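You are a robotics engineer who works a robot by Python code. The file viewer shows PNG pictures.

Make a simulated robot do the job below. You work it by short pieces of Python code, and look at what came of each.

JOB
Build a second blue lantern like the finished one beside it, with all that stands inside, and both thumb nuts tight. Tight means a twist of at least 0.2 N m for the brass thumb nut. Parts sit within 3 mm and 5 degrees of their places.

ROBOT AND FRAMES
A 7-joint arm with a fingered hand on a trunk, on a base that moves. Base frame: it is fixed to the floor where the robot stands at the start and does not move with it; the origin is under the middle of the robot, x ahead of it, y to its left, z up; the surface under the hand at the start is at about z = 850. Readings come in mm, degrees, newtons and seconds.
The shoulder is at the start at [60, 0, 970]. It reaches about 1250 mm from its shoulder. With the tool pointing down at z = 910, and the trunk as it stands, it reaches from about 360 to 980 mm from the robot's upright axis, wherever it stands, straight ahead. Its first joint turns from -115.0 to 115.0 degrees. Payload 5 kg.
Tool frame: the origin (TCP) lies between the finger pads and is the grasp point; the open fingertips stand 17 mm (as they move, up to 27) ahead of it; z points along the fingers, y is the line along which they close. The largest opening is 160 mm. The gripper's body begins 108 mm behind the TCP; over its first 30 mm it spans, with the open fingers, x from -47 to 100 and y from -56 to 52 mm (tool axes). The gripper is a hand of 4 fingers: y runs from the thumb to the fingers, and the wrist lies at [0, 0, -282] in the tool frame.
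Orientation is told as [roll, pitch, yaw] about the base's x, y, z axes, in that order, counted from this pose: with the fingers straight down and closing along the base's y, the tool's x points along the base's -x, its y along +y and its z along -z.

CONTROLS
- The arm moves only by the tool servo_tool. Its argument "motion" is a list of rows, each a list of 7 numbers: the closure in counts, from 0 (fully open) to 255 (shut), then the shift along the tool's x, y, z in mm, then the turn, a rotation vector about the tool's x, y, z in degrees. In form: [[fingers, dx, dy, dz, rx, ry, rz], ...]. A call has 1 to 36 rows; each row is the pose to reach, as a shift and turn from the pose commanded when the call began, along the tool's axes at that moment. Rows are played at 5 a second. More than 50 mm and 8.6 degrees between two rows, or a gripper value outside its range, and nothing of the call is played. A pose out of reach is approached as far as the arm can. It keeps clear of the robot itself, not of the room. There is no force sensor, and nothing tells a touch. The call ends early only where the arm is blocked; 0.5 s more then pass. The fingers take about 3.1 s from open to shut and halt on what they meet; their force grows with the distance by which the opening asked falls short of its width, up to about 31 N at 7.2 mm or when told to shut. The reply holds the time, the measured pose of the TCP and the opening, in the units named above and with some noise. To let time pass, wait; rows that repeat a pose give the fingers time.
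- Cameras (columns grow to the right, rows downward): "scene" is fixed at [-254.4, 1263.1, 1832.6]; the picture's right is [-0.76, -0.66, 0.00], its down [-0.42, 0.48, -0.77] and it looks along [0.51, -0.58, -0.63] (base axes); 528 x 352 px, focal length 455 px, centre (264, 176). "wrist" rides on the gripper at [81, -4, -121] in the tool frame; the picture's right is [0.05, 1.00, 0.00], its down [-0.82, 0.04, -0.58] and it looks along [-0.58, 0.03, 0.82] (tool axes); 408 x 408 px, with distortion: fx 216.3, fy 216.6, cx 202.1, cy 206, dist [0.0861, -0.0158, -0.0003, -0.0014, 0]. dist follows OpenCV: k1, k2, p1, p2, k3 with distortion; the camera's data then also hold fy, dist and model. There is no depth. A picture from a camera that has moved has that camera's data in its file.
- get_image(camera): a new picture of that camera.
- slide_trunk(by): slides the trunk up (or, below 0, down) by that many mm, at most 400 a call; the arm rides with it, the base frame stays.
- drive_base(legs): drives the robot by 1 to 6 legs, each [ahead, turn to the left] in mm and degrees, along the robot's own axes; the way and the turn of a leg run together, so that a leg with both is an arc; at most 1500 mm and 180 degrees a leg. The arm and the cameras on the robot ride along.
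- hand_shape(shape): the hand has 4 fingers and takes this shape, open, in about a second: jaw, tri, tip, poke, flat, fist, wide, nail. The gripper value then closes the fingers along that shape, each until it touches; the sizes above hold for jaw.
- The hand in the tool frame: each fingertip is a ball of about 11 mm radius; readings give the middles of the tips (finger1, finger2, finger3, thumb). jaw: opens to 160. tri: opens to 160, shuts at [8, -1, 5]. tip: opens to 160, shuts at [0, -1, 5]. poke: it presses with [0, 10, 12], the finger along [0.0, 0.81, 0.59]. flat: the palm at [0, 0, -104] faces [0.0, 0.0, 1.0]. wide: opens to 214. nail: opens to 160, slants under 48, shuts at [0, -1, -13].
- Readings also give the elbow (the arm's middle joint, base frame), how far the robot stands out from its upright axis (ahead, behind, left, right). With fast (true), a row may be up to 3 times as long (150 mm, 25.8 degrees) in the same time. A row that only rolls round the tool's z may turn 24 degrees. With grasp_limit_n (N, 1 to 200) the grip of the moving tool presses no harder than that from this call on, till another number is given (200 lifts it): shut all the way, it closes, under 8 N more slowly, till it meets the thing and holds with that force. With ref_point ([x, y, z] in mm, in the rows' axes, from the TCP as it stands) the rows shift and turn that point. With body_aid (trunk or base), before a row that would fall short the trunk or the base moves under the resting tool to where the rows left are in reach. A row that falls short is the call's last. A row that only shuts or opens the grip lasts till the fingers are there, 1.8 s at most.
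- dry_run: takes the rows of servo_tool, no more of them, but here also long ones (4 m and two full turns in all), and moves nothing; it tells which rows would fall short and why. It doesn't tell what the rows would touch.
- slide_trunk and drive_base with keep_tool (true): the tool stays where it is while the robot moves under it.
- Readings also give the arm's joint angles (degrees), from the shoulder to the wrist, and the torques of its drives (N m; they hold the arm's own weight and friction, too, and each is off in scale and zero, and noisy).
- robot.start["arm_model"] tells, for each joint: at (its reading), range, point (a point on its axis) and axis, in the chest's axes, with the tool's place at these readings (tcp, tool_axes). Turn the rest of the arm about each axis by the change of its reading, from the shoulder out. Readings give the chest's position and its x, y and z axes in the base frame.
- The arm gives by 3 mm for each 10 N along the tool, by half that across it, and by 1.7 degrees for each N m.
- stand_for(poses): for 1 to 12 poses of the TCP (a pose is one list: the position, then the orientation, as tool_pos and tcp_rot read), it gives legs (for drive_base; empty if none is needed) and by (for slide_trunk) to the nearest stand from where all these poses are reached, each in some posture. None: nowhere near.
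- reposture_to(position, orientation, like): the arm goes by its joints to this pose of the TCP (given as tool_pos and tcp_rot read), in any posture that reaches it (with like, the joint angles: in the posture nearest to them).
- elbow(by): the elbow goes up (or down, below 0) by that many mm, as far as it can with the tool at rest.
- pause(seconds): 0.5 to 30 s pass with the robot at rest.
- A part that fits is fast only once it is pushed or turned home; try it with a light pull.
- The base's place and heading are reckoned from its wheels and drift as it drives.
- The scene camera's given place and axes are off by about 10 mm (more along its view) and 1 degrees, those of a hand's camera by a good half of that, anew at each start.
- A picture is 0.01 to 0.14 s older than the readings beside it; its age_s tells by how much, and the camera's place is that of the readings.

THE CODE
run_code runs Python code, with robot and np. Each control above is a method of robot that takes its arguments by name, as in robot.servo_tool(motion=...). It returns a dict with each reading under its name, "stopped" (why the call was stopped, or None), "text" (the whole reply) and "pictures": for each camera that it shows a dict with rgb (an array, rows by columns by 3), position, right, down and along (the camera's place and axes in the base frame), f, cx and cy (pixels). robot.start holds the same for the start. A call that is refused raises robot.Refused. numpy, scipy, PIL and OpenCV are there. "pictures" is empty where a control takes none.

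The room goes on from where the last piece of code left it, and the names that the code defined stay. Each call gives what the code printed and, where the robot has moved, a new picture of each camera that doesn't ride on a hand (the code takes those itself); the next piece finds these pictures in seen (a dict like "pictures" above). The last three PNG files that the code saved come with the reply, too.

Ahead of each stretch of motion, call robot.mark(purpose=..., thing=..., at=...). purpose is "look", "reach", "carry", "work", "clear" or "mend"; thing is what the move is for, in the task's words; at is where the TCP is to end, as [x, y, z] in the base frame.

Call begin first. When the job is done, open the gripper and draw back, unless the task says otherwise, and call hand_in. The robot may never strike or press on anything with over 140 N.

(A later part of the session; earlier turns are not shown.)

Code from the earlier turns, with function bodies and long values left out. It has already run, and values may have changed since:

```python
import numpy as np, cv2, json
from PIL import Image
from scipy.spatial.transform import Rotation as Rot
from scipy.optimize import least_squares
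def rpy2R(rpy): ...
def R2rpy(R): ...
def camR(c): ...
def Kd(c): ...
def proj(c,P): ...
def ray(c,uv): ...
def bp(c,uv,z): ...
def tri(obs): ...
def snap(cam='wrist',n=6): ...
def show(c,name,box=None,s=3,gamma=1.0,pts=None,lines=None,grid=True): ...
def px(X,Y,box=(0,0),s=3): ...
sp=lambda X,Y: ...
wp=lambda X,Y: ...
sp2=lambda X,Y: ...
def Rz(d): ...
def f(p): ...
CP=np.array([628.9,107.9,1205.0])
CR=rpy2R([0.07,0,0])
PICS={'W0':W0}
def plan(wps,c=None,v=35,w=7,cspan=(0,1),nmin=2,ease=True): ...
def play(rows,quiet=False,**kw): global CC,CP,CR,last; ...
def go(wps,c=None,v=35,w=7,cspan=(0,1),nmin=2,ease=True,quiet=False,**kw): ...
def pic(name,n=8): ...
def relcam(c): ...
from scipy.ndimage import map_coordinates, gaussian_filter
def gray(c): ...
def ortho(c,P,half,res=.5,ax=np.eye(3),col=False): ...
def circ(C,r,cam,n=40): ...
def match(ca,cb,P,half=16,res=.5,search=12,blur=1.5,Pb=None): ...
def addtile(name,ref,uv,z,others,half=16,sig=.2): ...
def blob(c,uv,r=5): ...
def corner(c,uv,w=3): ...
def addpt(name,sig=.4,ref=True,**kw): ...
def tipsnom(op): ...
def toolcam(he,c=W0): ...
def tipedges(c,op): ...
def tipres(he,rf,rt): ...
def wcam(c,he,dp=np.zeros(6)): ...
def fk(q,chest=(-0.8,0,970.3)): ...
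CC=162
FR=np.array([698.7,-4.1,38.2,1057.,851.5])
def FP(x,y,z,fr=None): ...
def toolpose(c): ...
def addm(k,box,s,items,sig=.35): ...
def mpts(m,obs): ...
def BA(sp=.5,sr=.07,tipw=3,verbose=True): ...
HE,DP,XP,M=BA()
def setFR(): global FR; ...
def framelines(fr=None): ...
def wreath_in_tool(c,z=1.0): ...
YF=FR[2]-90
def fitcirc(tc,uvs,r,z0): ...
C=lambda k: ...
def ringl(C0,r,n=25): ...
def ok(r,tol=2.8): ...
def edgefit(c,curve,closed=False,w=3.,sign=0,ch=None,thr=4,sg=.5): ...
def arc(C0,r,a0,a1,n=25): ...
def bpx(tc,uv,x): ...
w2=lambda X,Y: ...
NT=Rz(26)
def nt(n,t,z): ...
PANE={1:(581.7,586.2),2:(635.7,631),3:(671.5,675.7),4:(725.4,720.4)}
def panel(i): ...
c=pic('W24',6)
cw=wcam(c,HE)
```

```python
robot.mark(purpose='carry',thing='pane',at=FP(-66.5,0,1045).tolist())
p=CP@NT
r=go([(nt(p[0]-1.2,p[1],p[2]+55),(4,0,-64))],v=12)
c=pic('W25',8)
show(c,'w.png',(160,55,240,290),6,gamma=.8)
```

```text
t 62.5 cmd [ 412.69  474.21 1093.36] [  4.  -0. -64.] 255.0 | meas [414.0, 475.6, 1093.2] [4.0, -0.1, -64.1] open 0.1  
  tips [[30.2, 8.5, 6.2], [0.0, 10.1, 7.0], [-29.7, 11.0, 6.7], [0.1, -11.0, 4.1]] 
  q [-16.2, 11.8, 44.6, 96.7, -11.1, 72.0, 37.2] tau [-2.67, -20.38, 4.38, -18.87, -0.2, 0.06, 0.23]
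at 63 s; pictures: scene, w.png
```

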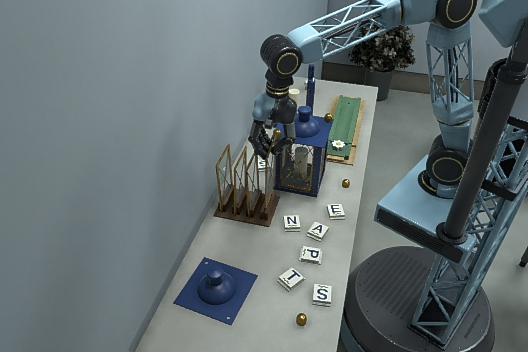

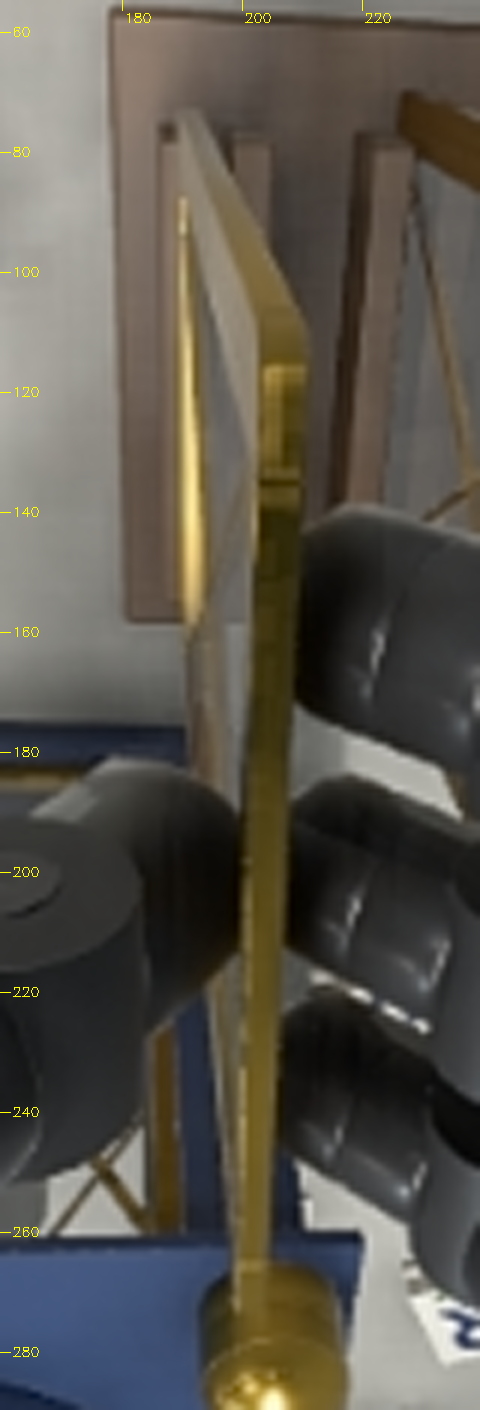

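```python
GX=M['a']-M['pw']/2
ROLL=4.2
Rg=rpy2R([ROLL,0,YF]); pb=np.array([0,-12.6,177.])
tA=FP(-GX,0,1082)-Rg@pb; print(tA)
p=CP@NT
r=go([(nt(p[0],p[1],1235),(4.1,0,-64)),(nt(585,200,1288),(4.2,0,-63)),(nt(580,-60,1295),(4.2,0,-57)),(tA+[-8,20,14],(4.2,0,YF)),(tA,Rg)],v=36)
c=pic('W26',10); cw=wcam(c,HE); print(cw['TP'])
show(cw,'w.png',gamma=.7,lines=framelines()); show(c,'w2.png',(165,55,225,185),10,gamma=.7)
```

```text
[ 646.14  -41.36 1259.45]
t 67.6 cmd [ 646.14  -41.36 1259.45] [  4.2    0.   -52.16] 255.0 | meas [647.2, -43.1, 1257.1] [4.3, -0.2, -52.3] open 0.1  
  tips [[30.2, 8.5, 6.2], [0.0, 10.1, 7.0], [-29.7, 11.0, 6.7], [0.1, -11.0, 4.1]] 
  q [21.0, 8.9, 18.5, 76.8, -0.1, 91.4, -40.6] tau [-3.07, -23.34, 2.42, -17.92, 0.19, -0.09, 0.17]
[ 646.85  -42.85 1258.02]
at 68 s; pictures: scene, w.png, w2.png
```

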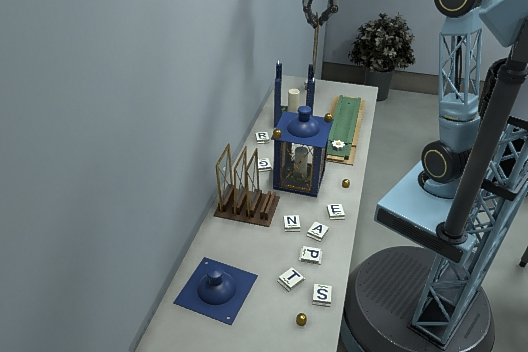

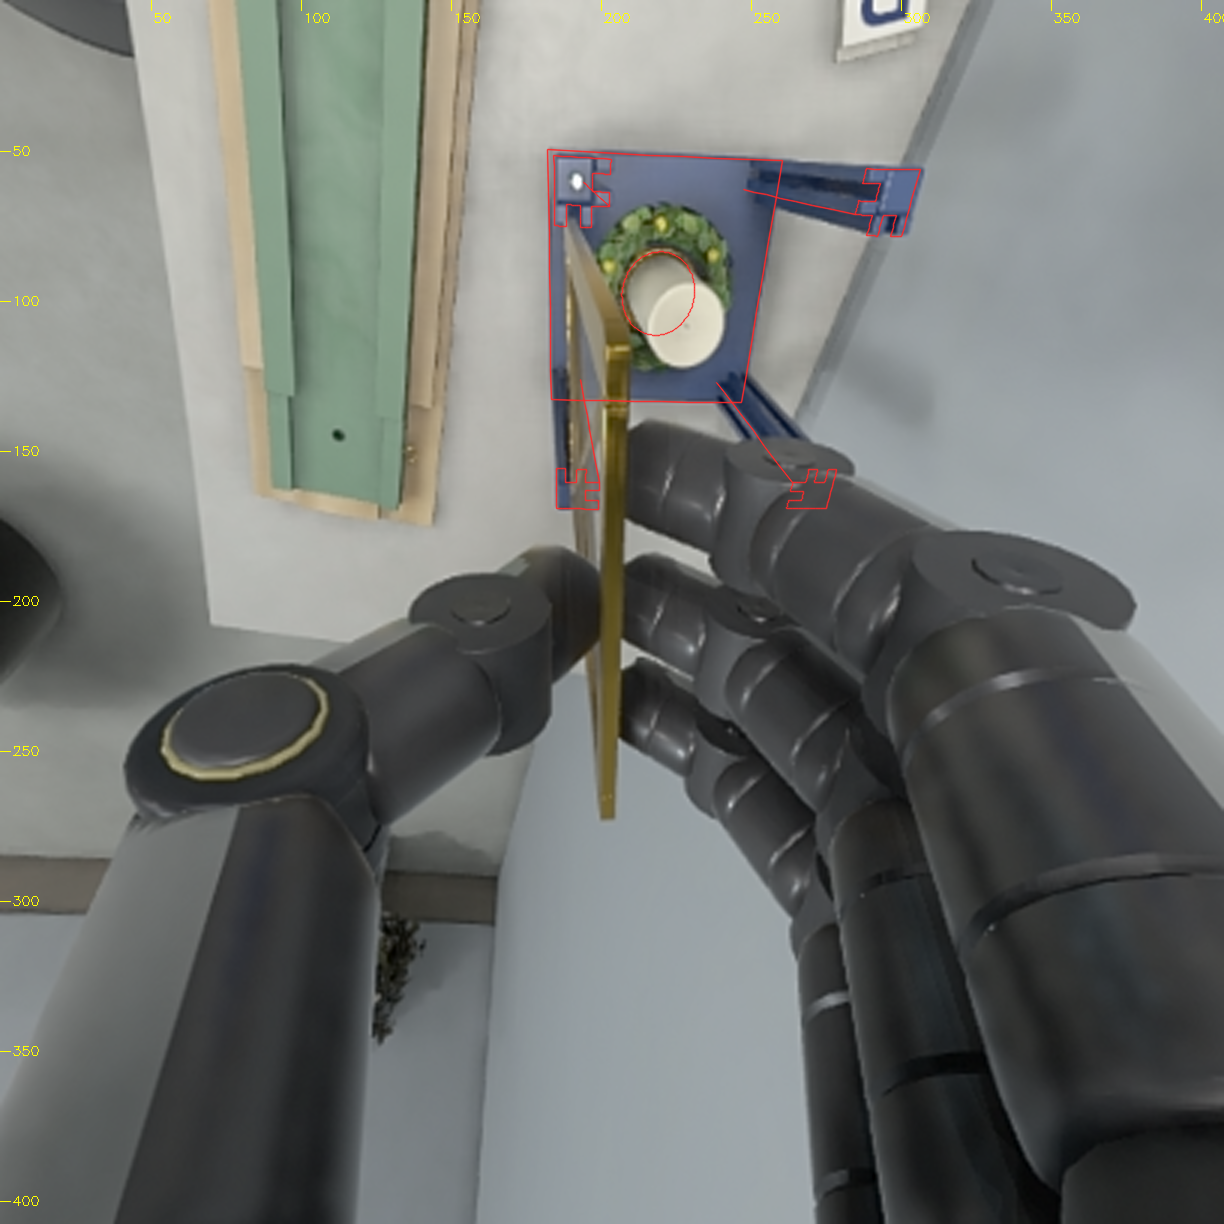

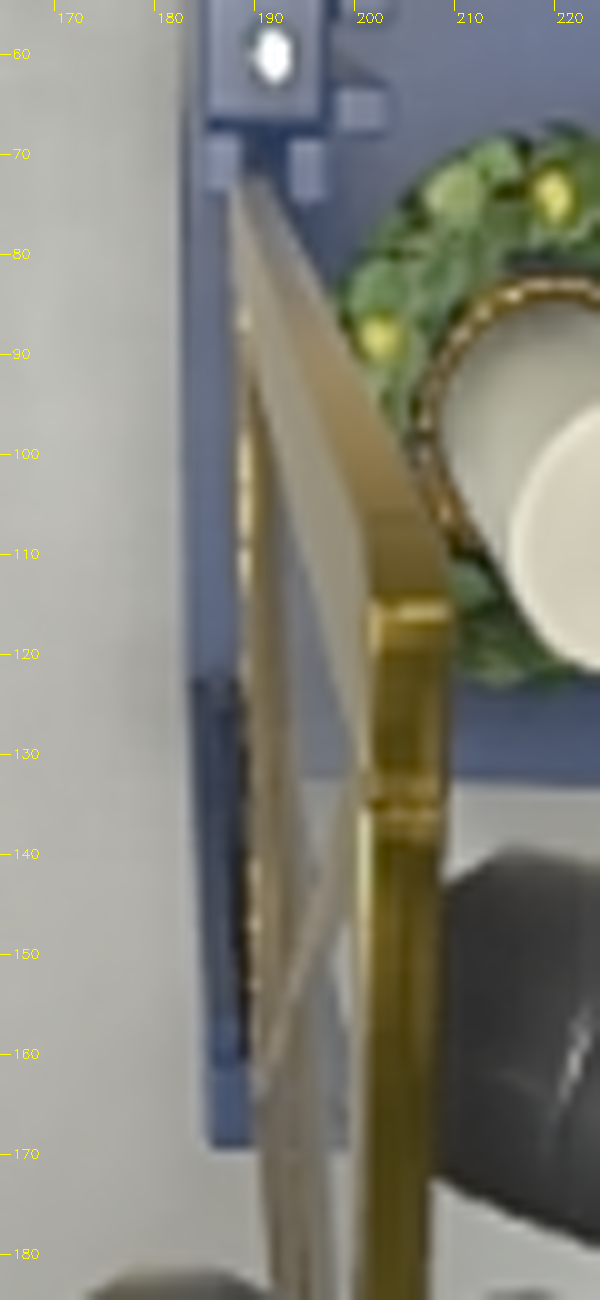

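```python
w23=lambda X,Y:px(X,Y,(120,50),5)
a=tri([(C('W2'),w2(150,465)),(C('W3'),px(452,1209)),(C('W8'),px(466,767)),(C('W22'),px(595,294)),(C('W23'),w23(417,345))])
b=tri([(C('W2'),w2(78,1112)),(C('W8'),px(483,945)),(C('W22'),px(585,685)),(C('W23'),w23(385,1118))])
d=tri([(C('W2'),w2(208,165)),(C('W3'),px(546,636)),(C('W5'),px(480,746)),(C('W6'),px(469,825)),(C('W22'),px(578,213)),(C('W23'),w23(371,123))])
for x in (a,b,d): print(x[0]@NT,x[1])
print(np.linalg.norm(a[0]-b[0]),np.linalg.norm(a[0]-d[0]))
show(PICS['W26'],'w.png',(176,44,212,84),28,gamma=.7); show(PICS['W26'],'w2.png',(176,140,212,180),28,gamma=.6);show(PICS['W26'],'w3.png',(185,235,220,280),22,gamma=.7)
```

```text
[ 581.59  303.91 1047.99] [array([ 0.8, -0.5]), array([-0.4,  1.1]), array([-0.6, -0.7]), array([-0.3,  1.1]), array([0.4, 0.9])]
[ 582.13  188.41 1044.76] [array([ 0.7, -0.3]), array([-0.3, -0.5]), array([-0.3,  0.3]), array([0. , 1.1])]
[586.36 304.89 861.52] [array([ 0.3, -0.1]), array([-0.1, -1.2]), array([-0.1,  0.5]), array([-0.6,  0.7]), array([0. , 0.3]), array([0.1, 0.6])]
115.54322894480163 186.53259426882644
at 68 s; pictures: w.png, w2.png, w3.png
```

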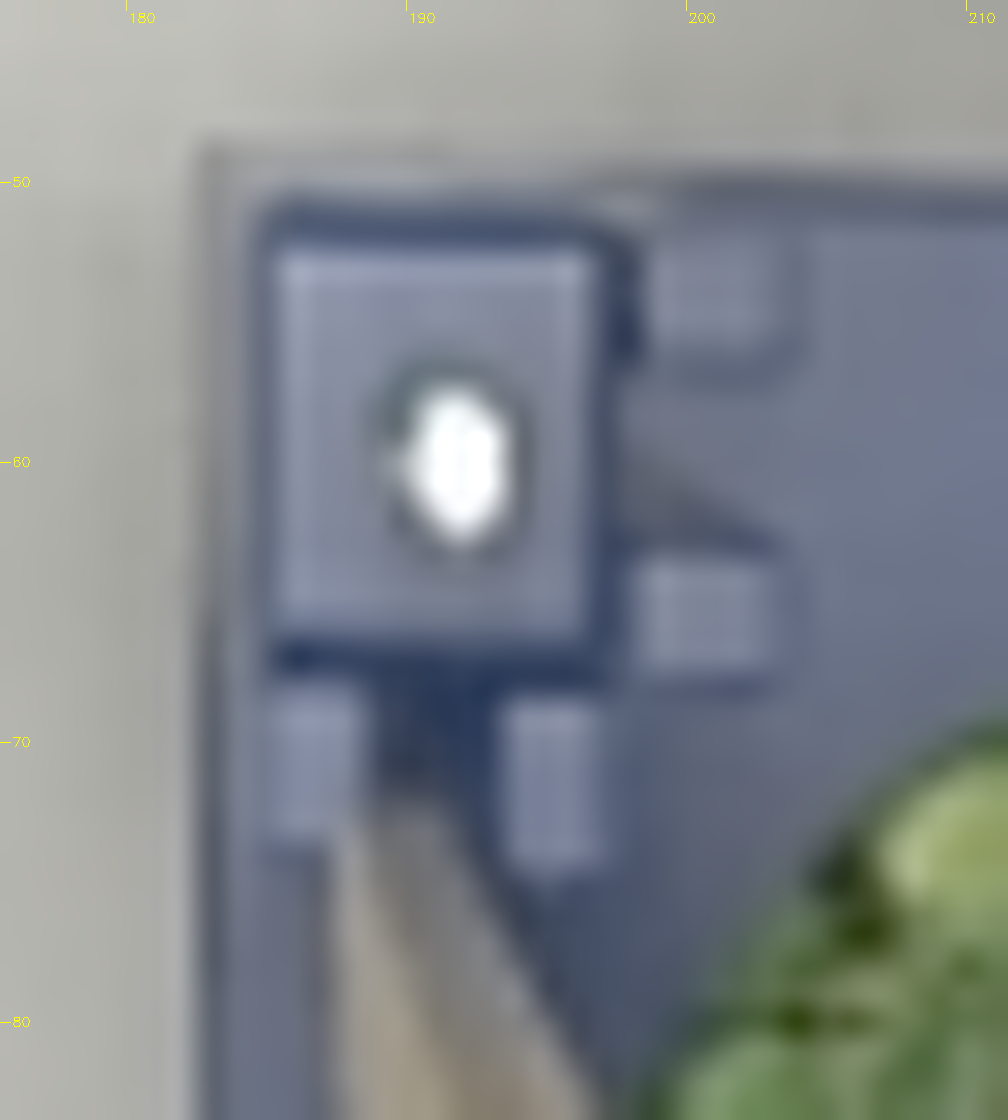

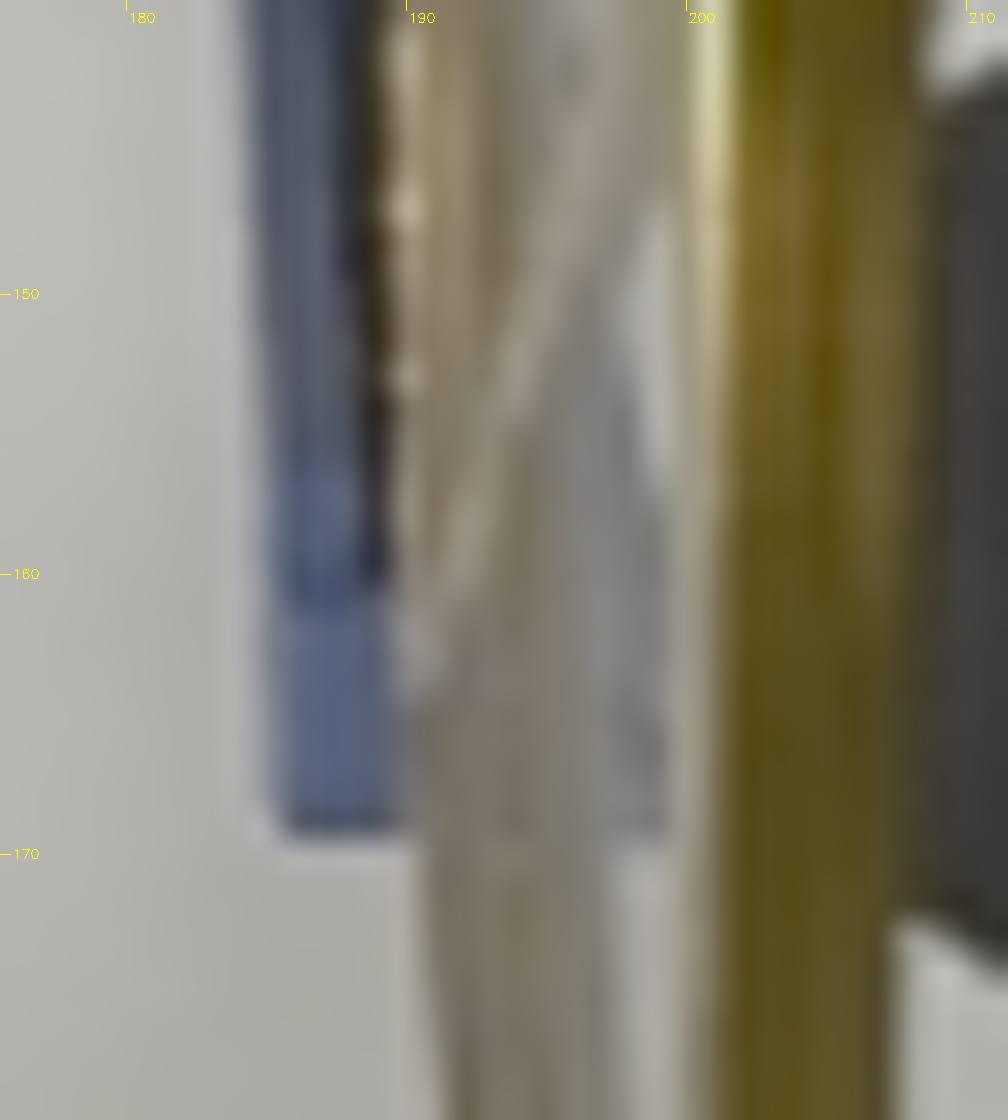

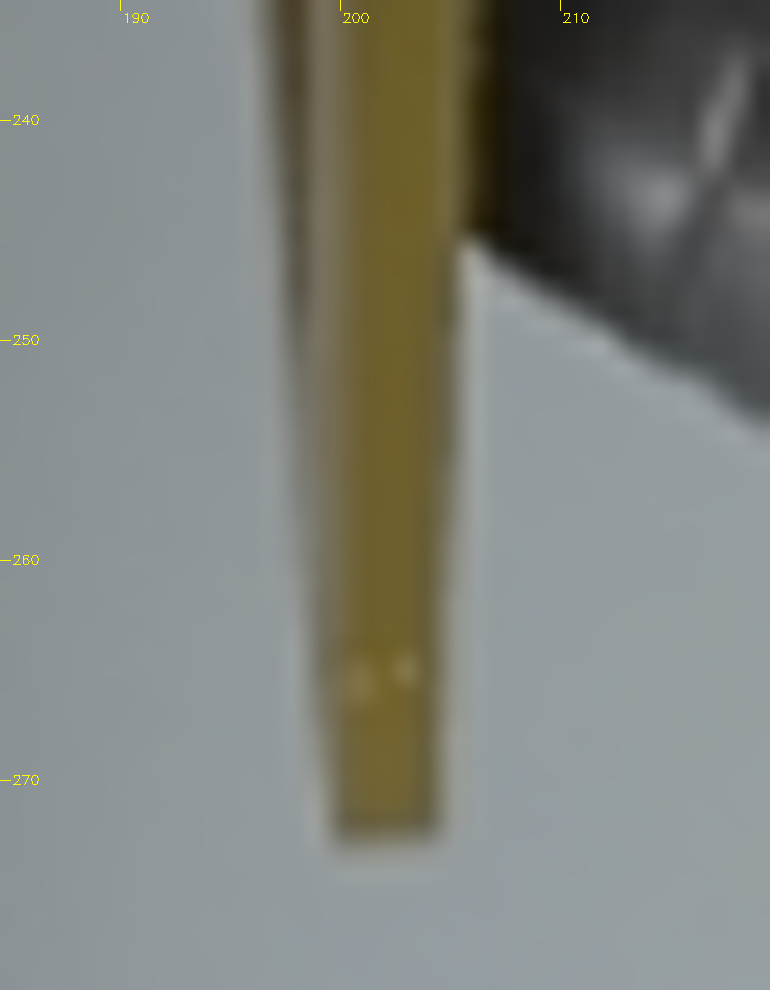

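```python
PW,PH,PT=116.,186.,4.
def cedge(c,pts,nrm,w=1.5,thr=5):
    if 'rs' not in c: c['rs']=[gaussian_filter(255*(c['rgb'][...,k]/255)**.7,.45) for k in range(3)]
    s=np.arange(-w,w+.01,.05); X=pts[:,None,0]+s*nrm[:,None,0]; Y=pts[:,None,1]+s*nrm[:,None,1]
    V=np.array([map_coordinates(ch,[Y,X],order=3,mode='nearest') for ch in c['rs']])
    G=np.sqrt((np.gradient(V,axis=2)**2).mean(0))/.05; j=G.argmax(1); g=G.max(1)
    good=(g>thr)&(j>0)&(j<len(s)-1)
    return pts+s[j][:,None]*nrm,good
def paneT(p,Q): return np.array(Q)@Rot.from_rotvec(p[3:6],degrees=True).as_matrix().T+p[:3]
def pane_edges():
    h=PW/2;t=PT/2; L=lambda a,b,n,w=1:[(np.array(a)+(np.array(b)-a)*u,np.array(b,float)-a,w) for u in np.linspace(0,1,n)]
    E=L([h-2,t,0],[h-13,t,0],4)+L([-h+22,t,0],[-h+3,t,0],6)+L([h,t,4],[h,t,50],8)+L([h,t,60],[h,t,175],8)+L([h-6,-t,PH],[-h+4,-t,PH],24)+L([-h,-t,175],[-h,-t,140],5)+L([-h,-t,50],[-h,-t,5],8)
    E+=L([h,-.6,PH],[h,.6,PH],2,2)+L([-h,-.8,0],[-h,.8,0],2,2)
    return E
def fitpane(c,p0,name=None,vtop=None):
    tc=toolcam(HE,c); E=pane_edges(); Q=np.array([e[0] for e in E]); D=np.array([e[1]/np.linalg.norm(e[1]) for e in E]); W=np.array([e[2] for e in E]); p=np.array(p0,float)
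    for w in (2.5,1.6,1.1):
        a=proj(tc,paneT(p,Q)); t=proj(tc,paneT(p,Q+.2*D))-a; t/=np.linalg.norm(t,axis=1)[:,None]; n=np.c_[t[:,1],-t[:,0]]
        e,good=cedge(c,a,n,w)
        def f(p):
            r=((proj(tc,paneT(p,Q))-e)*n).sum(1)[good]*W[good]/.3
            ex=[(p[2]-p0[2])/.7,(p[4]-p0[4])/1.]
            if vtop is not None: ex.append((proj(tc,paneT(p,[[PW/2,0,0]]))[0,1]-vtop)/.4)
            return np.r_[r,ex]
        s=least_squares(f,p,loss='soft_l1'); p=s.x
    print('pane',p,'n',good.sum(),'/',len(good),'rms px %.2f'%(.3*np.sqrt(np.mean(s.fun**2))),'bottom near/far',paneT(p,[[PW/2,0,PH],[-PW/2,0,PH]]))
    return p
def panelines(p):
    h=PW/2;t=PT/2
    return [paneT(p,x) for x in ([[h,t,0],[h,t,PH],[h,-t,PH],[-h,-t,PH],[-h,-t,0],[-h,t,0],[h,t,0],[h,-t,0]],)]
c=PICS['W26']
pp=fitpane(c,[0,0,-9,4.6,0,0],vtop=114.5)
cw=wcam(c,HE); P,R=cw['TP'],cw['TR']
for lab,Q,uv in [('groove near',FP(-GX,55.4,M['H']),px(436.5,775,(176,44),28)),('post near',FP(-GX,GX,M['H']),px(432,445,(176,44),28)),('far post corner',FP(-M['a'],-M['a'],M['H']),px(268,843,(176,140),28))]:
    print(lab,proj(cw,Q)[0],uv)
Pw=paneT(pp,[[PW/2,0,PH],[-PW/2,0,PH],[PW/2,0,0],[-PW/2,0,0]])@R.T+P
print((Pw-[FR[0],FR[1],0])@Rz(FR[2]),GX)
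tc=toolcam(HE,c); show(tc,'w.png',(170,60,225,280),7,.7,lines=panelines(pp))
```

```text
pane [ 0.13  0.85 -8.3   4.34  0.24 -1.73] n 62 / 67 rms px 0.42 bottom near/far [[ 58.66 -14.98 176.86]
 [-57.29 -11.49 177.47]]
groove near [190.55  71.52] (191.10714285714286, 71.19642857142857)
post near [190.61  60.01] (190.94642857142858, 59.410714285714285)
far post corner [185.12 169.12] (185.08928571428572, 169.625)
[[ -68.89   56.77 1080.45]
 [ -65.59  -59.19 1080.28]
 [ -68.75   56.51 1266.45]
 [ -65.46  -59.45 1266.28]] 66.57703703964654
at 68 s; pictures: w.png
```

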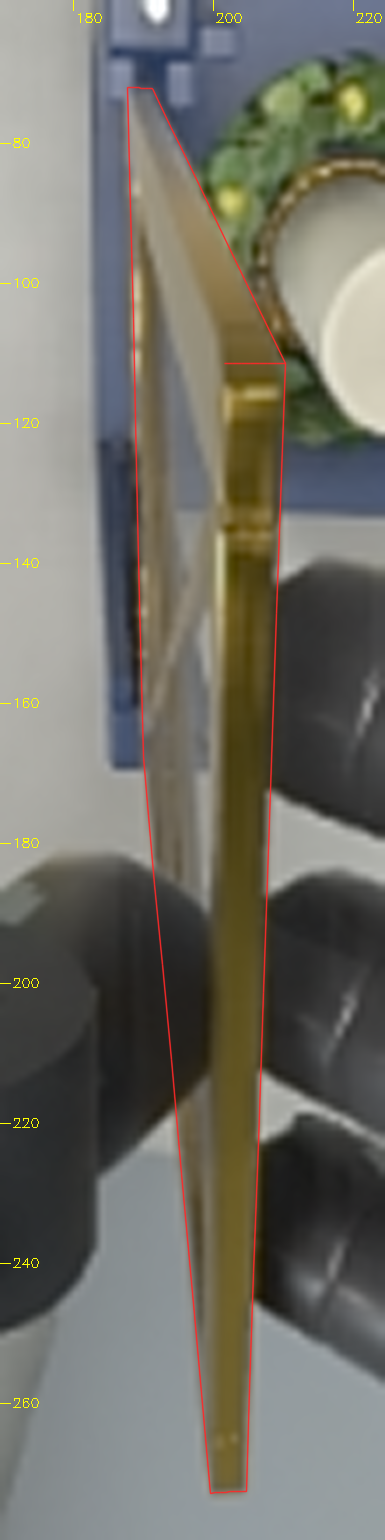

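```python
SL={'A':(-1,0,YF),'B':(1,0,YF),'C':(0,1,YF+90),'D':(0,-1,YF+90)}
def slotpose(s,z,off=(0,0)):
    """pose of the pane's bottom middle in slot s (axes like the tool's); off: measured shift of the groove along x,y of those axes"""
    sx,sy,yaw=SL[s]; R=rpy2R([0,0,yaw]); return FP(sx*GX,sy*GX,z)+R@np.array([off[0],off[1],0]),R
def paneworld(c,pp):
    cw=wcam(c,HE); P,R=cw['TP'],cw['TR']
    return P+R@paneT(pp,[[0,0,PH]])[0],R@Rot.from_rotvec(pp[3:6],degrees=True).as_matrix()
def report(c,pp,s,off=(0,0)):
    Pb,Rp=paneworld(c,pp); Ps,Rs=slotpose(s,M['H'],off)
    e=Rs.T@(Pb-Ps); rv=Rot.from_matrix(Rs.T@Rp).as_rotvec(degrees=True)
    print('bottom err (along,across,down)',e,'rot err',rv,'across near/far %.2f %.2f'%(e[1]+58*np.radians(rv[2]),e[1]-58*np.radians(rv[2])))
    return e,rv
def corrected(c,pp,s,z,off=(0,0),gain=(1,1,1)):
    """commanded pose that takes the pane's bottom to height z over slot s"""
    Pb,Rp=paneworld(c,pp); Ps,Rs=slotpose(s,z,off); cw=wcam(c,HE)
    rv=Rot.from_matrix(Rp.T@Rs).as_rotvec()*np.array(gain); D=Rp@Rot.from_rotvec(rv).as_matrix()@Rp.T
    P1=Ps+D@(cw['TP']-Pb)
    return CP+(P1-cw['TP']),D@CR
def grooveview(c,pp,s,name,off=(0,0)):
    cw=wcam(c,HE); Ps,Rs=slotpose(s,M['H'],off); res=.05; ims=[]
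    Pb,Rp=paneworld(c,pp)
    for sg in (1,-1):
        C0=Ps+Rs@np.array([sg*60.,0,0]); ax=np.array([Rs[:,1],-Rs[:,0]])
        im=ortho(cw,C0,17,res,ax,col=True); im=(255*(im.clip(0,255)/255)**.65).astype(np.uint8).copy()
        T=lambda Q:tuple(np.round(((np.array(Q)-C0)@ax.T+17)/res).astype(int).tolist())
        b=M['a']-M['pw']; l=b-M['ll']; g=M['pw']/2-M['lt']; h=M['pw']/2
        pl=[Ps+Rs@np.array([sg*x,y,0]) for x,y in [(l,-h),(l,-g),(b,-g),(b,g),(l,g),(l,h),(M['a'],h),(M['a'],-h),(l,-h)]]
        for u,v in zip(pl[:-1],pl[1:]): cv2.line(im,T(u),T(v),(255,40,40),1,cv2.LINE_AA)
        pl=[Pb+Rp@np.array([sg*x,y,0]) for x,y in [(40,-2),(PW/2,-2),(PW/2,2),(40,2)]]
        pl=bp(cw,proj(cw,pl),M['H'])
        for u,v in zip(pl[:-1],pl[1:]): cv2.line(im,T(u),T(v),(40,255,40),1,cv2.LINE_AA)
        ims.append(im)
    Image.fromarray(np.hstack(ims)).save(name)
c=PICS['W26']; pp=fitpane(c,[0,0.8,-8.8,4.3,0,-1.7]); report(c,pp,'A',(0,.4))
P1,R1=corrected(c,pp,'A',M['H']+4.5,(0,.4),(1,.5,1)); print(P1,R2rpy(R1))
r=go([(P1+[0,0,10],R1),(P1,R1)],v=6,w=1.5)
c=pic('W27',10); pp=fitpane(c,pp); report(c,pp,'A'); grooveview(c,pp,'A','g.png')
```

```text
pane [ 0.56  0.78 -8.45  4.31  0.06 -1.78] n 64 / 67 rms px 0.27 bottom near/far [[ 58.51 -15.   176.89]
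 [-57.43 -11.41 177.15]]
bottom err (along,across,down) [ -1.35  -1.04 -25.84] rot err [ 0.01 -0.1  -1.67] across near/far -2.73 0.64
[ 646.19  -39.79 1238.11] [  4.21   0.05 -53.83]
t 69.1 cmd [ 646.19  -39.79 1238.11] [  4.21   0.05 -53.83] 255.0 | meas [645.6, -39.9, 1237.8] [4.2, -0.3, -53.5] open 0.1  
  tips [[30.7, 8.2, 6.3], [0.0, 10.1, 7.0], [-29.7, 11.0, 6.7], [0.1, -12.1, 4.9]] 
  q [20.8, 8.3, 18.3, 79.9, -0.1, 88.8, -39.3] tau [-2.26, -22.96, 3.24, -18.05, 0.33, -0.14, 0.17]
pane [ 0.99  0.69 -9.4   4.5   0.68 -1.96] n 63 / 67 rms px 0.35 bottom near/far [[ 60.91 -15.89 175.25]
 [-55.01 -11.98 176.78]]
bottom err (along,across,down) [ 3.22 -0.81 -6.65] rot err [ 0.23  0.42 -0.67] across near/far -1.48 -0.13
at 69 s; pictures: scene, g.png
```

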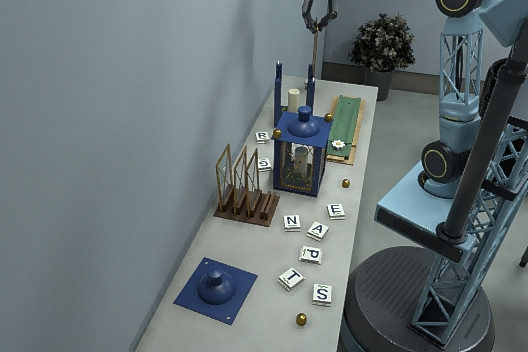

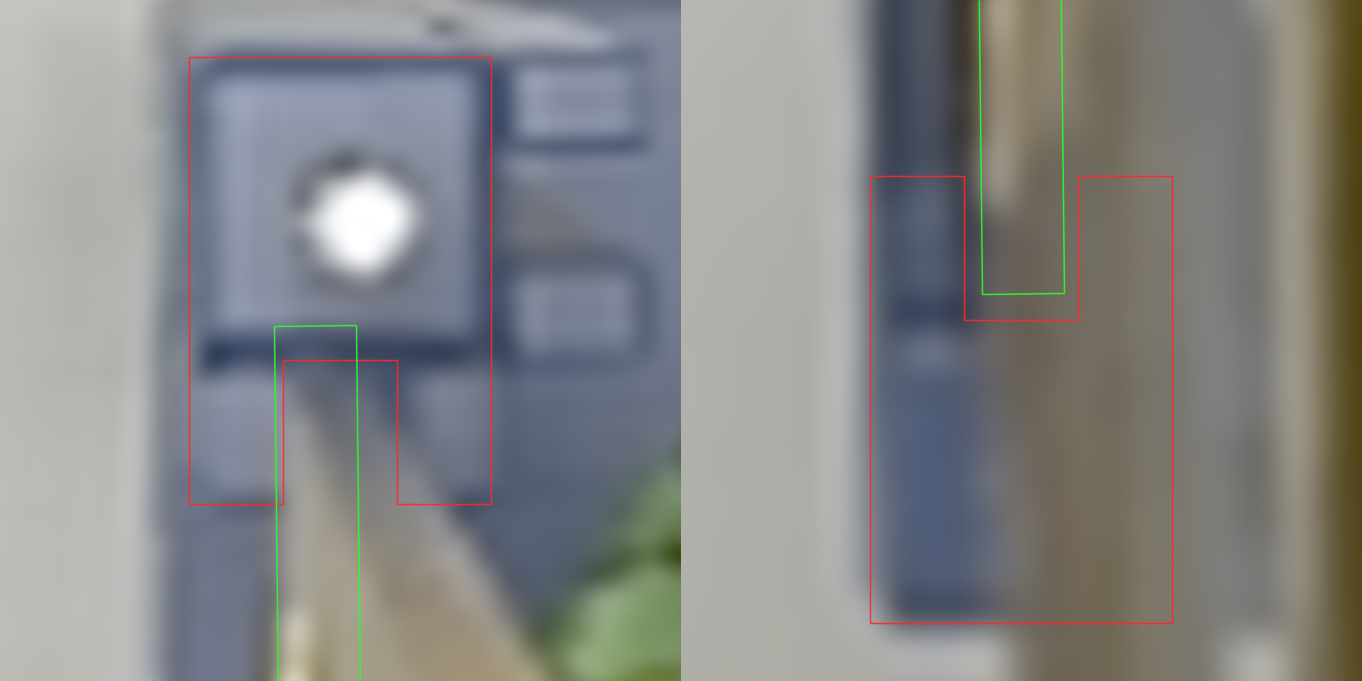

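```python
pp=fitpane(PICS['W26'],[0,0.8,-8.8,4.3,0,-1.7]); pp25=fitpane(PICS['W25'],[0,0.8,-8.8,4.3,0,-1.7])
c=PICS['W27']; report(c,pp,'A'); grooveview(c,pp,'A','g.png')
ims=[]
for k in ('W25','W26','W27'):
    show(toolcam(HE,PICS[k]),'t.png',(182,62,214,122),14,.7,lines=panelines(pp)); ims.append(np.array(Image.open('t.png')))
import os; os.remove('t.png')
Image.fromarray(np.hstack(ims)).save('cmp.png')
```

```text
pane [ 0.56  0.78 -8.45  4.31  0.06 -1.78] n 64 / 67 rms px 0.27 bottom near/far [[ 58.51 -15.   176.89]
 [-57.43 -11.41 177.15]]
pane [ 0.63  0.73 -8.68  3.89 -0.08 -1.12] n 65 / 67 rms px 0.37 bottom near/far [[ 58.24 -13.03 176.93]
 [-57.74 -10.76 176.84]]
bottom err (along,across,down) [ 0.79 -0.06 -5.7 ] rot err [ 0.05 -0.2  -0.46] across near/far -0.53 0.41
at 69 s; pictures: g.png, cmp.png
```

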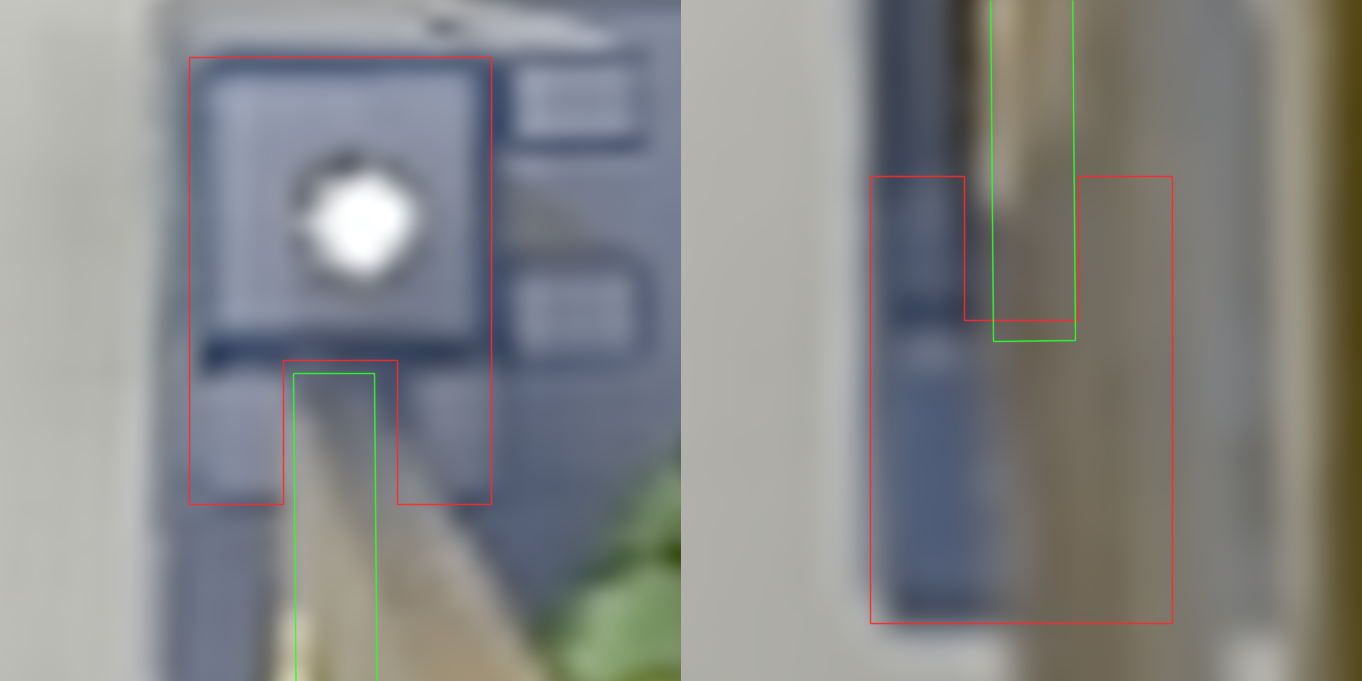

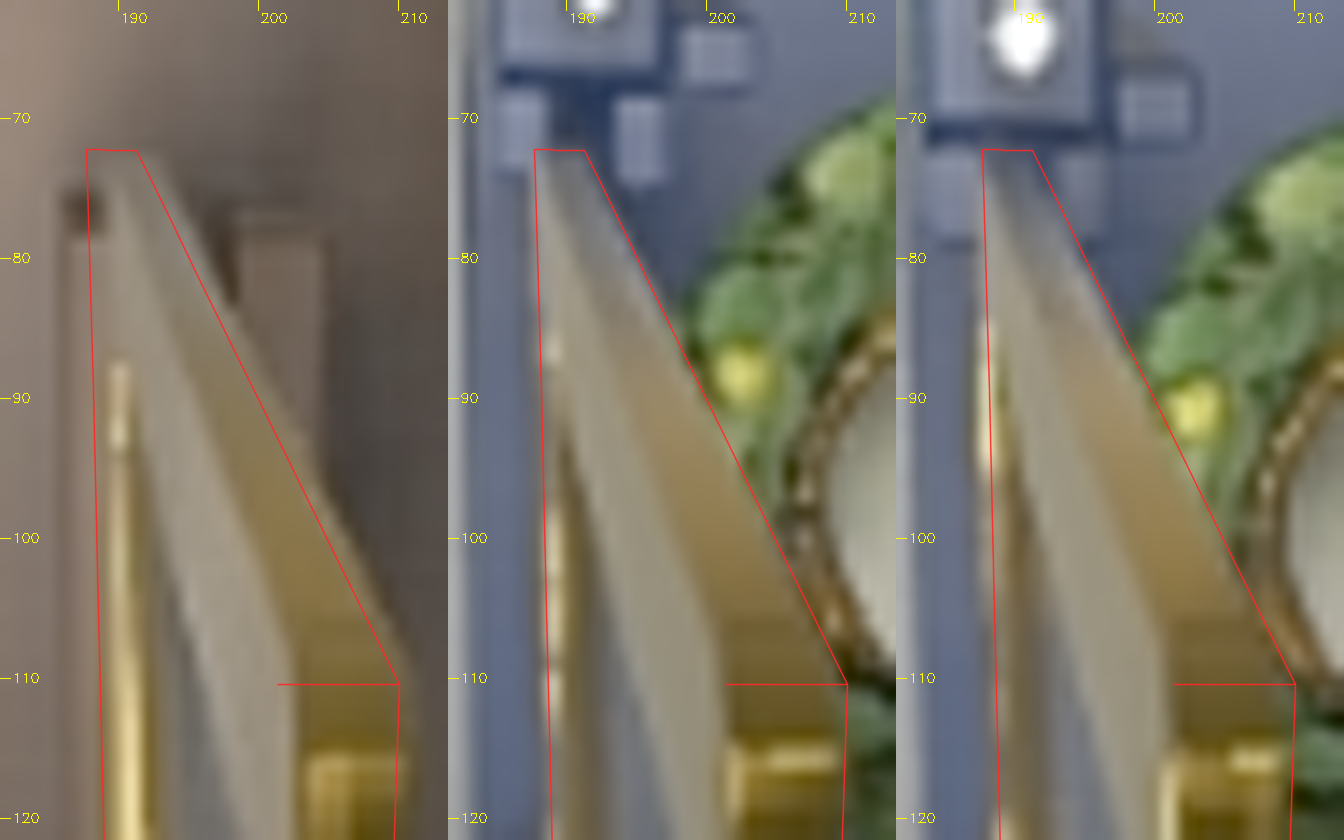

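```python
def fitpane_lat(c,p0):
    tc=toolcam(HE,c); E=pane_edges()[:-4]; Q=np.array([e[0] for e in E]); D=np.array([e[1]/np.linalg.norm(e[1]) for e in E]); p=np.array(p0,float)
    for w in (2.2,1.4,1.0):
        a=proj(tc,paneT(p,Q)); t=proj(tc,paneT(p,Q+.2*D))-a; t/=np.linalg.norm(t,axis=1)[:,None]; n=np.c_[t[:,1],-t[:,0]]
        e,good=cedge(c,a,n,w)
        mk=lambda x:np.array([p0[0],x[0],p0[2],x[1],p0[4],x[2]])
        s=least_squares(lambda x:((proj(tc,paneT(mk(x),Q))-e)*n).sum(1)[good]/.3,p[[1,3,5]],loss='soft_l1'); p=mk(s.x)
    print('pane',p,'n',good.sum(),'rms px %.2f'%(.3*np.sqrt(np.mean(s.fun**2))),paneT(p,[[PW/2,0,PH],[-PW/2,0,PH]]).ravel())
    return p
c=PICS['W27']; pp=fitpane_lat(c,pp); report(c,pp,'A')
P1,R1=corrected(c,pp,'A',M['H']+2,(0,.2),(0,0,1)); print(P1-CP,R2rpy(R1))
r=go([(P1,R1)],v=4,w=1,ease=False)
c=pic('W28',10); pp=fitpane_lat(c,pp); report(c,pp,'A'); grooveview(c,pp,'A','g.png')
```

```text
pane [ 0.56  0.79 -8.45  4.51  0.06 -1.87] n 59 rms px 0.31 [ 58.49 -15.74 176.84 -57.45 -11.96 177.11]
bottom err (along,across,down) [ 0.78 -0.71 -5.71] rot err [ 0.26 -0.2  -0.55] across near/far -1.27 -0.14
[ 1.19 -0.07 -3.71] [  4.21   0.05 -54.38]
t 70.0 cmd [ 647.38  -39.86 1234.4 ] [  4.21   0.05 -54.38] 255.0 | meas [646.3, -40.0, 1233.8] [4.2, -0.2, -54.6] open 0.1  
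  tips [[30.7, 8.2, 6.3], [0.0, 10.1, 7.0], [-29.7, 11.0, 6.7], [0.1, -12.1, 4.9]] 
  q [20.6, 8.4, 18.2, 80.3, -0.2, 88.3, -38.2] tau [-2.5, -22.36, 2.61, -18.18, 0.19, 0.16, 0.2]
pane [ 0.56  0.78 -8.45  4.33  0.06 -2.1 ] n 58 rms px 0.40 [ 58.46 -15.4  176.88 -57.46 -11.16 177.16]
bottom err (along,across,down) [ 0.48  0.57 -1.7 ] rot err [ 0.21 -0.19  0.24] across near/far 0.80 0.33
at 70 s; pictures: scene, g.png
```

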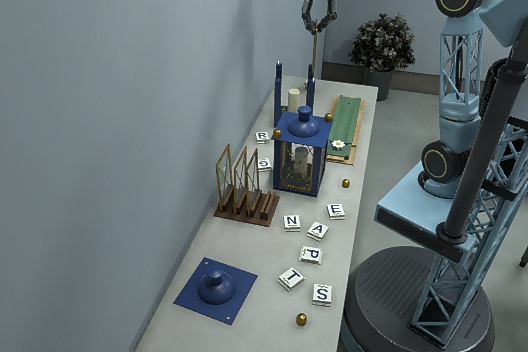

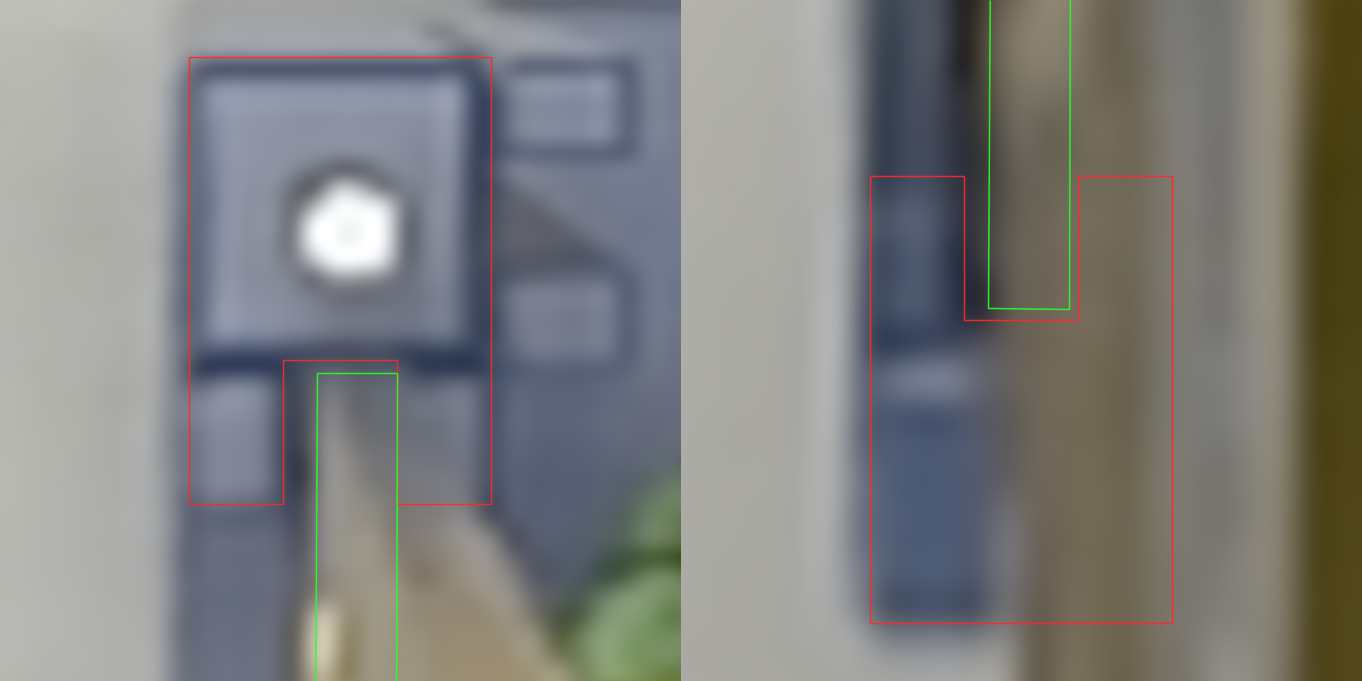

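```python
Rs=slotpose('A',0)[1]
P1=CP+Rs@np.array([-0.9,-0.65,0])
def rowto(P,R,c=None): return [CC if c is None else c]+list(CR.T@(np.array(P)-CP))+list(Rot.from_matrix(CR.T@R).as_rotvec(degrees=True))
r=play([rowto(P1-[0,0,z],CR) for z in (0.3,1,2.5,4.5,6.5,8)])
c=pic('W29',8); pp=fitpane_lat(c,pp); report(c,pp,'A'); grooveview(c,pp,'A','g.png')
```

```text
t 71.4 cmd [ 647.42  -40.97 1226.4 ] [  4.21   0.05 -54.38] 255.0 | meas [647.8, -41.2, 1226.5] [4.2, -0.2, -54.6] open 0.1  
  tips [[30.7, 8.2, 6.3], [0.0, 10.1, 7.0], [-29.7, 11.0, 6.7], [0.1, -12.1, 4.9]] 
  q [20.8, 8.4, 18.1, 81.2, -0.1, 87.4, -38.4] tau [-1.65, -23.04, 2.51, -18.11, 0.28, -0.03, 0.12]
pane [ 0.56  0.69 -8.45  4.28  0.06 -2.15] n 58 rms px 0.35 [ 58.46 -15.37 176.89 -57.46 -11.02 177.17]
bottom err (along,across,down) [-0.7   0.44  5.8 ] rot err [ 0.06 -0.16  0.26] across near/far 0.70 0.18
at 71 s; pictures: scene, g.png
```

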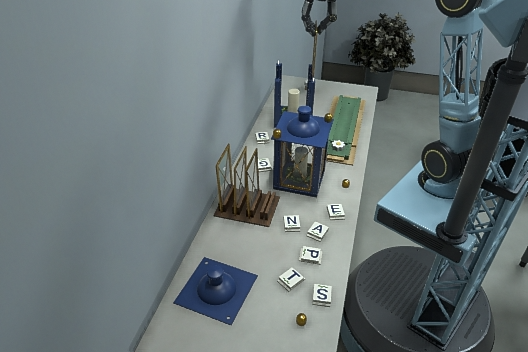

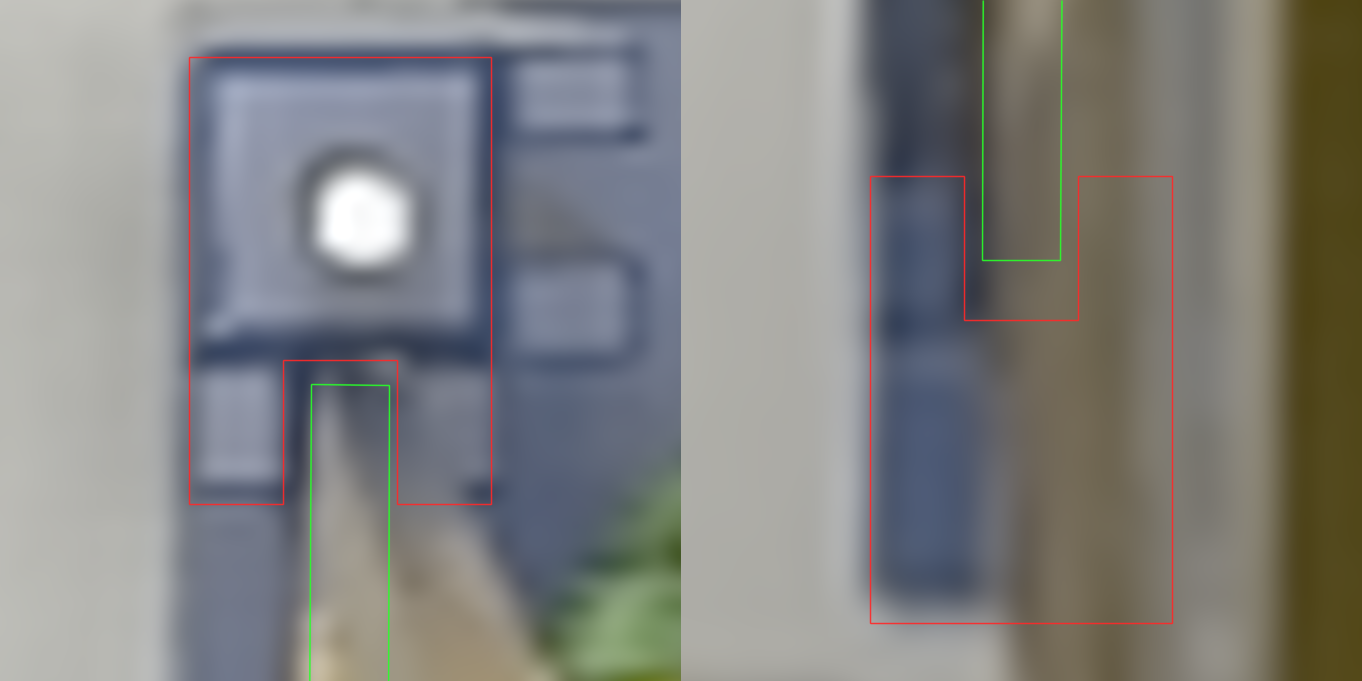

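```python
def lag(r): return r['tool_pos'][2]-CP[2]
def slide_down(zend):
    r=go([((CP[0],CP[1],CP[2]-22),CR)],v=7,ease=False)
    if lag(r)>2.2 or r['stopped']: return r,False
    r=go([((CP[0],CP[1],zend+9),CR)],v=14)
    if lag(r)>2.5 or r['stopped']: return r,False
    r=go([((CP[0],CP[1],zend-1.5),CR)],v=3.5,ease=False)
    return r,True
r,good=slide_down(1044.7); print(good)
c=pic('W30',8); p2=fitpane(c,pp); report(c,p2,'A'); show(wcam(c,HE),'w.png',gamma=.7,lines=framelines())
```

```text
t 72.6 cmd [ 647.42  -40.97 1204.4 ] [  4.21   0.05 -54.38] 255.0 | meas [647.3, -41.5, 1204.2] [4.2, -0.2, -54.6] open 0.1  
  tips [[30.7, 8.2, 6.3], [0.0, 10.1, 7.0], [-29.7, 11.0, 6.7], [0.1, -12.1, 4.9]] 
  q [20.8, 8.2, 17.9, 84.2, 0.0, 84.6, -38.6] tau [-1.55, -22.8, 2.06, -17.65, 0.31, -0.09, 0.14]
t 75.6 cmd [ 647.42  -40.97 1053.7 ] [  4.21   0.05 -54.38] 255.0 | meas [649.1, -41.5, 1053.6] [4.1, -0.2, -54.6] open 0.1  
  tips [[30.7, 8.2, 6.3], [-0.2, 8.8, 6.7], [-29.7, 11.0, 6.7], [0.1, -12.1, 4.9]] 
  q [23.7, 10.3, 21.1, 100.7, -1.4, 66.4, -38.0] tau [-2.78, -24.12, 3.25, -18.14, 0.44, -0.41, 0.11]
t 76.5 cmd [ 647.42  -40.97 1043.2 ] [  4.21   0.05 -54.38] 255.0 | meas [647.6, -41.5, 1045.1] [4.2, -0.2, -54.4] open 0.1  
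  tips [[29.9, 8.0, 5.8], [-0.2, 8.8, 6.7], [-29.7, 11.0, 6.7], [0.1, -12.1, 4.9]] 
  q [23.6, 10.5, 21.1, 101.6, -1.5, 65.2, -37.9] tau [-3.52, -19.66, 3.02, -15.25, 0.21, -0.15, 0.3]
True
pane [ 0.19  0.6  -8.57  4.46  0.15 -2.52] n 53 / 67 rms px 0.43 bottom near/far [[ 58.3  -16.41 176.62]
 [-57.59 -11.33 177.12]]
bottom err (along,across,down) [ -1.84  -0.47 187.53] rot err [ 0.28 -0.18 -0.18] across near/far -0.65 -0.29
at 77 s; pictures: scene, w.png
```

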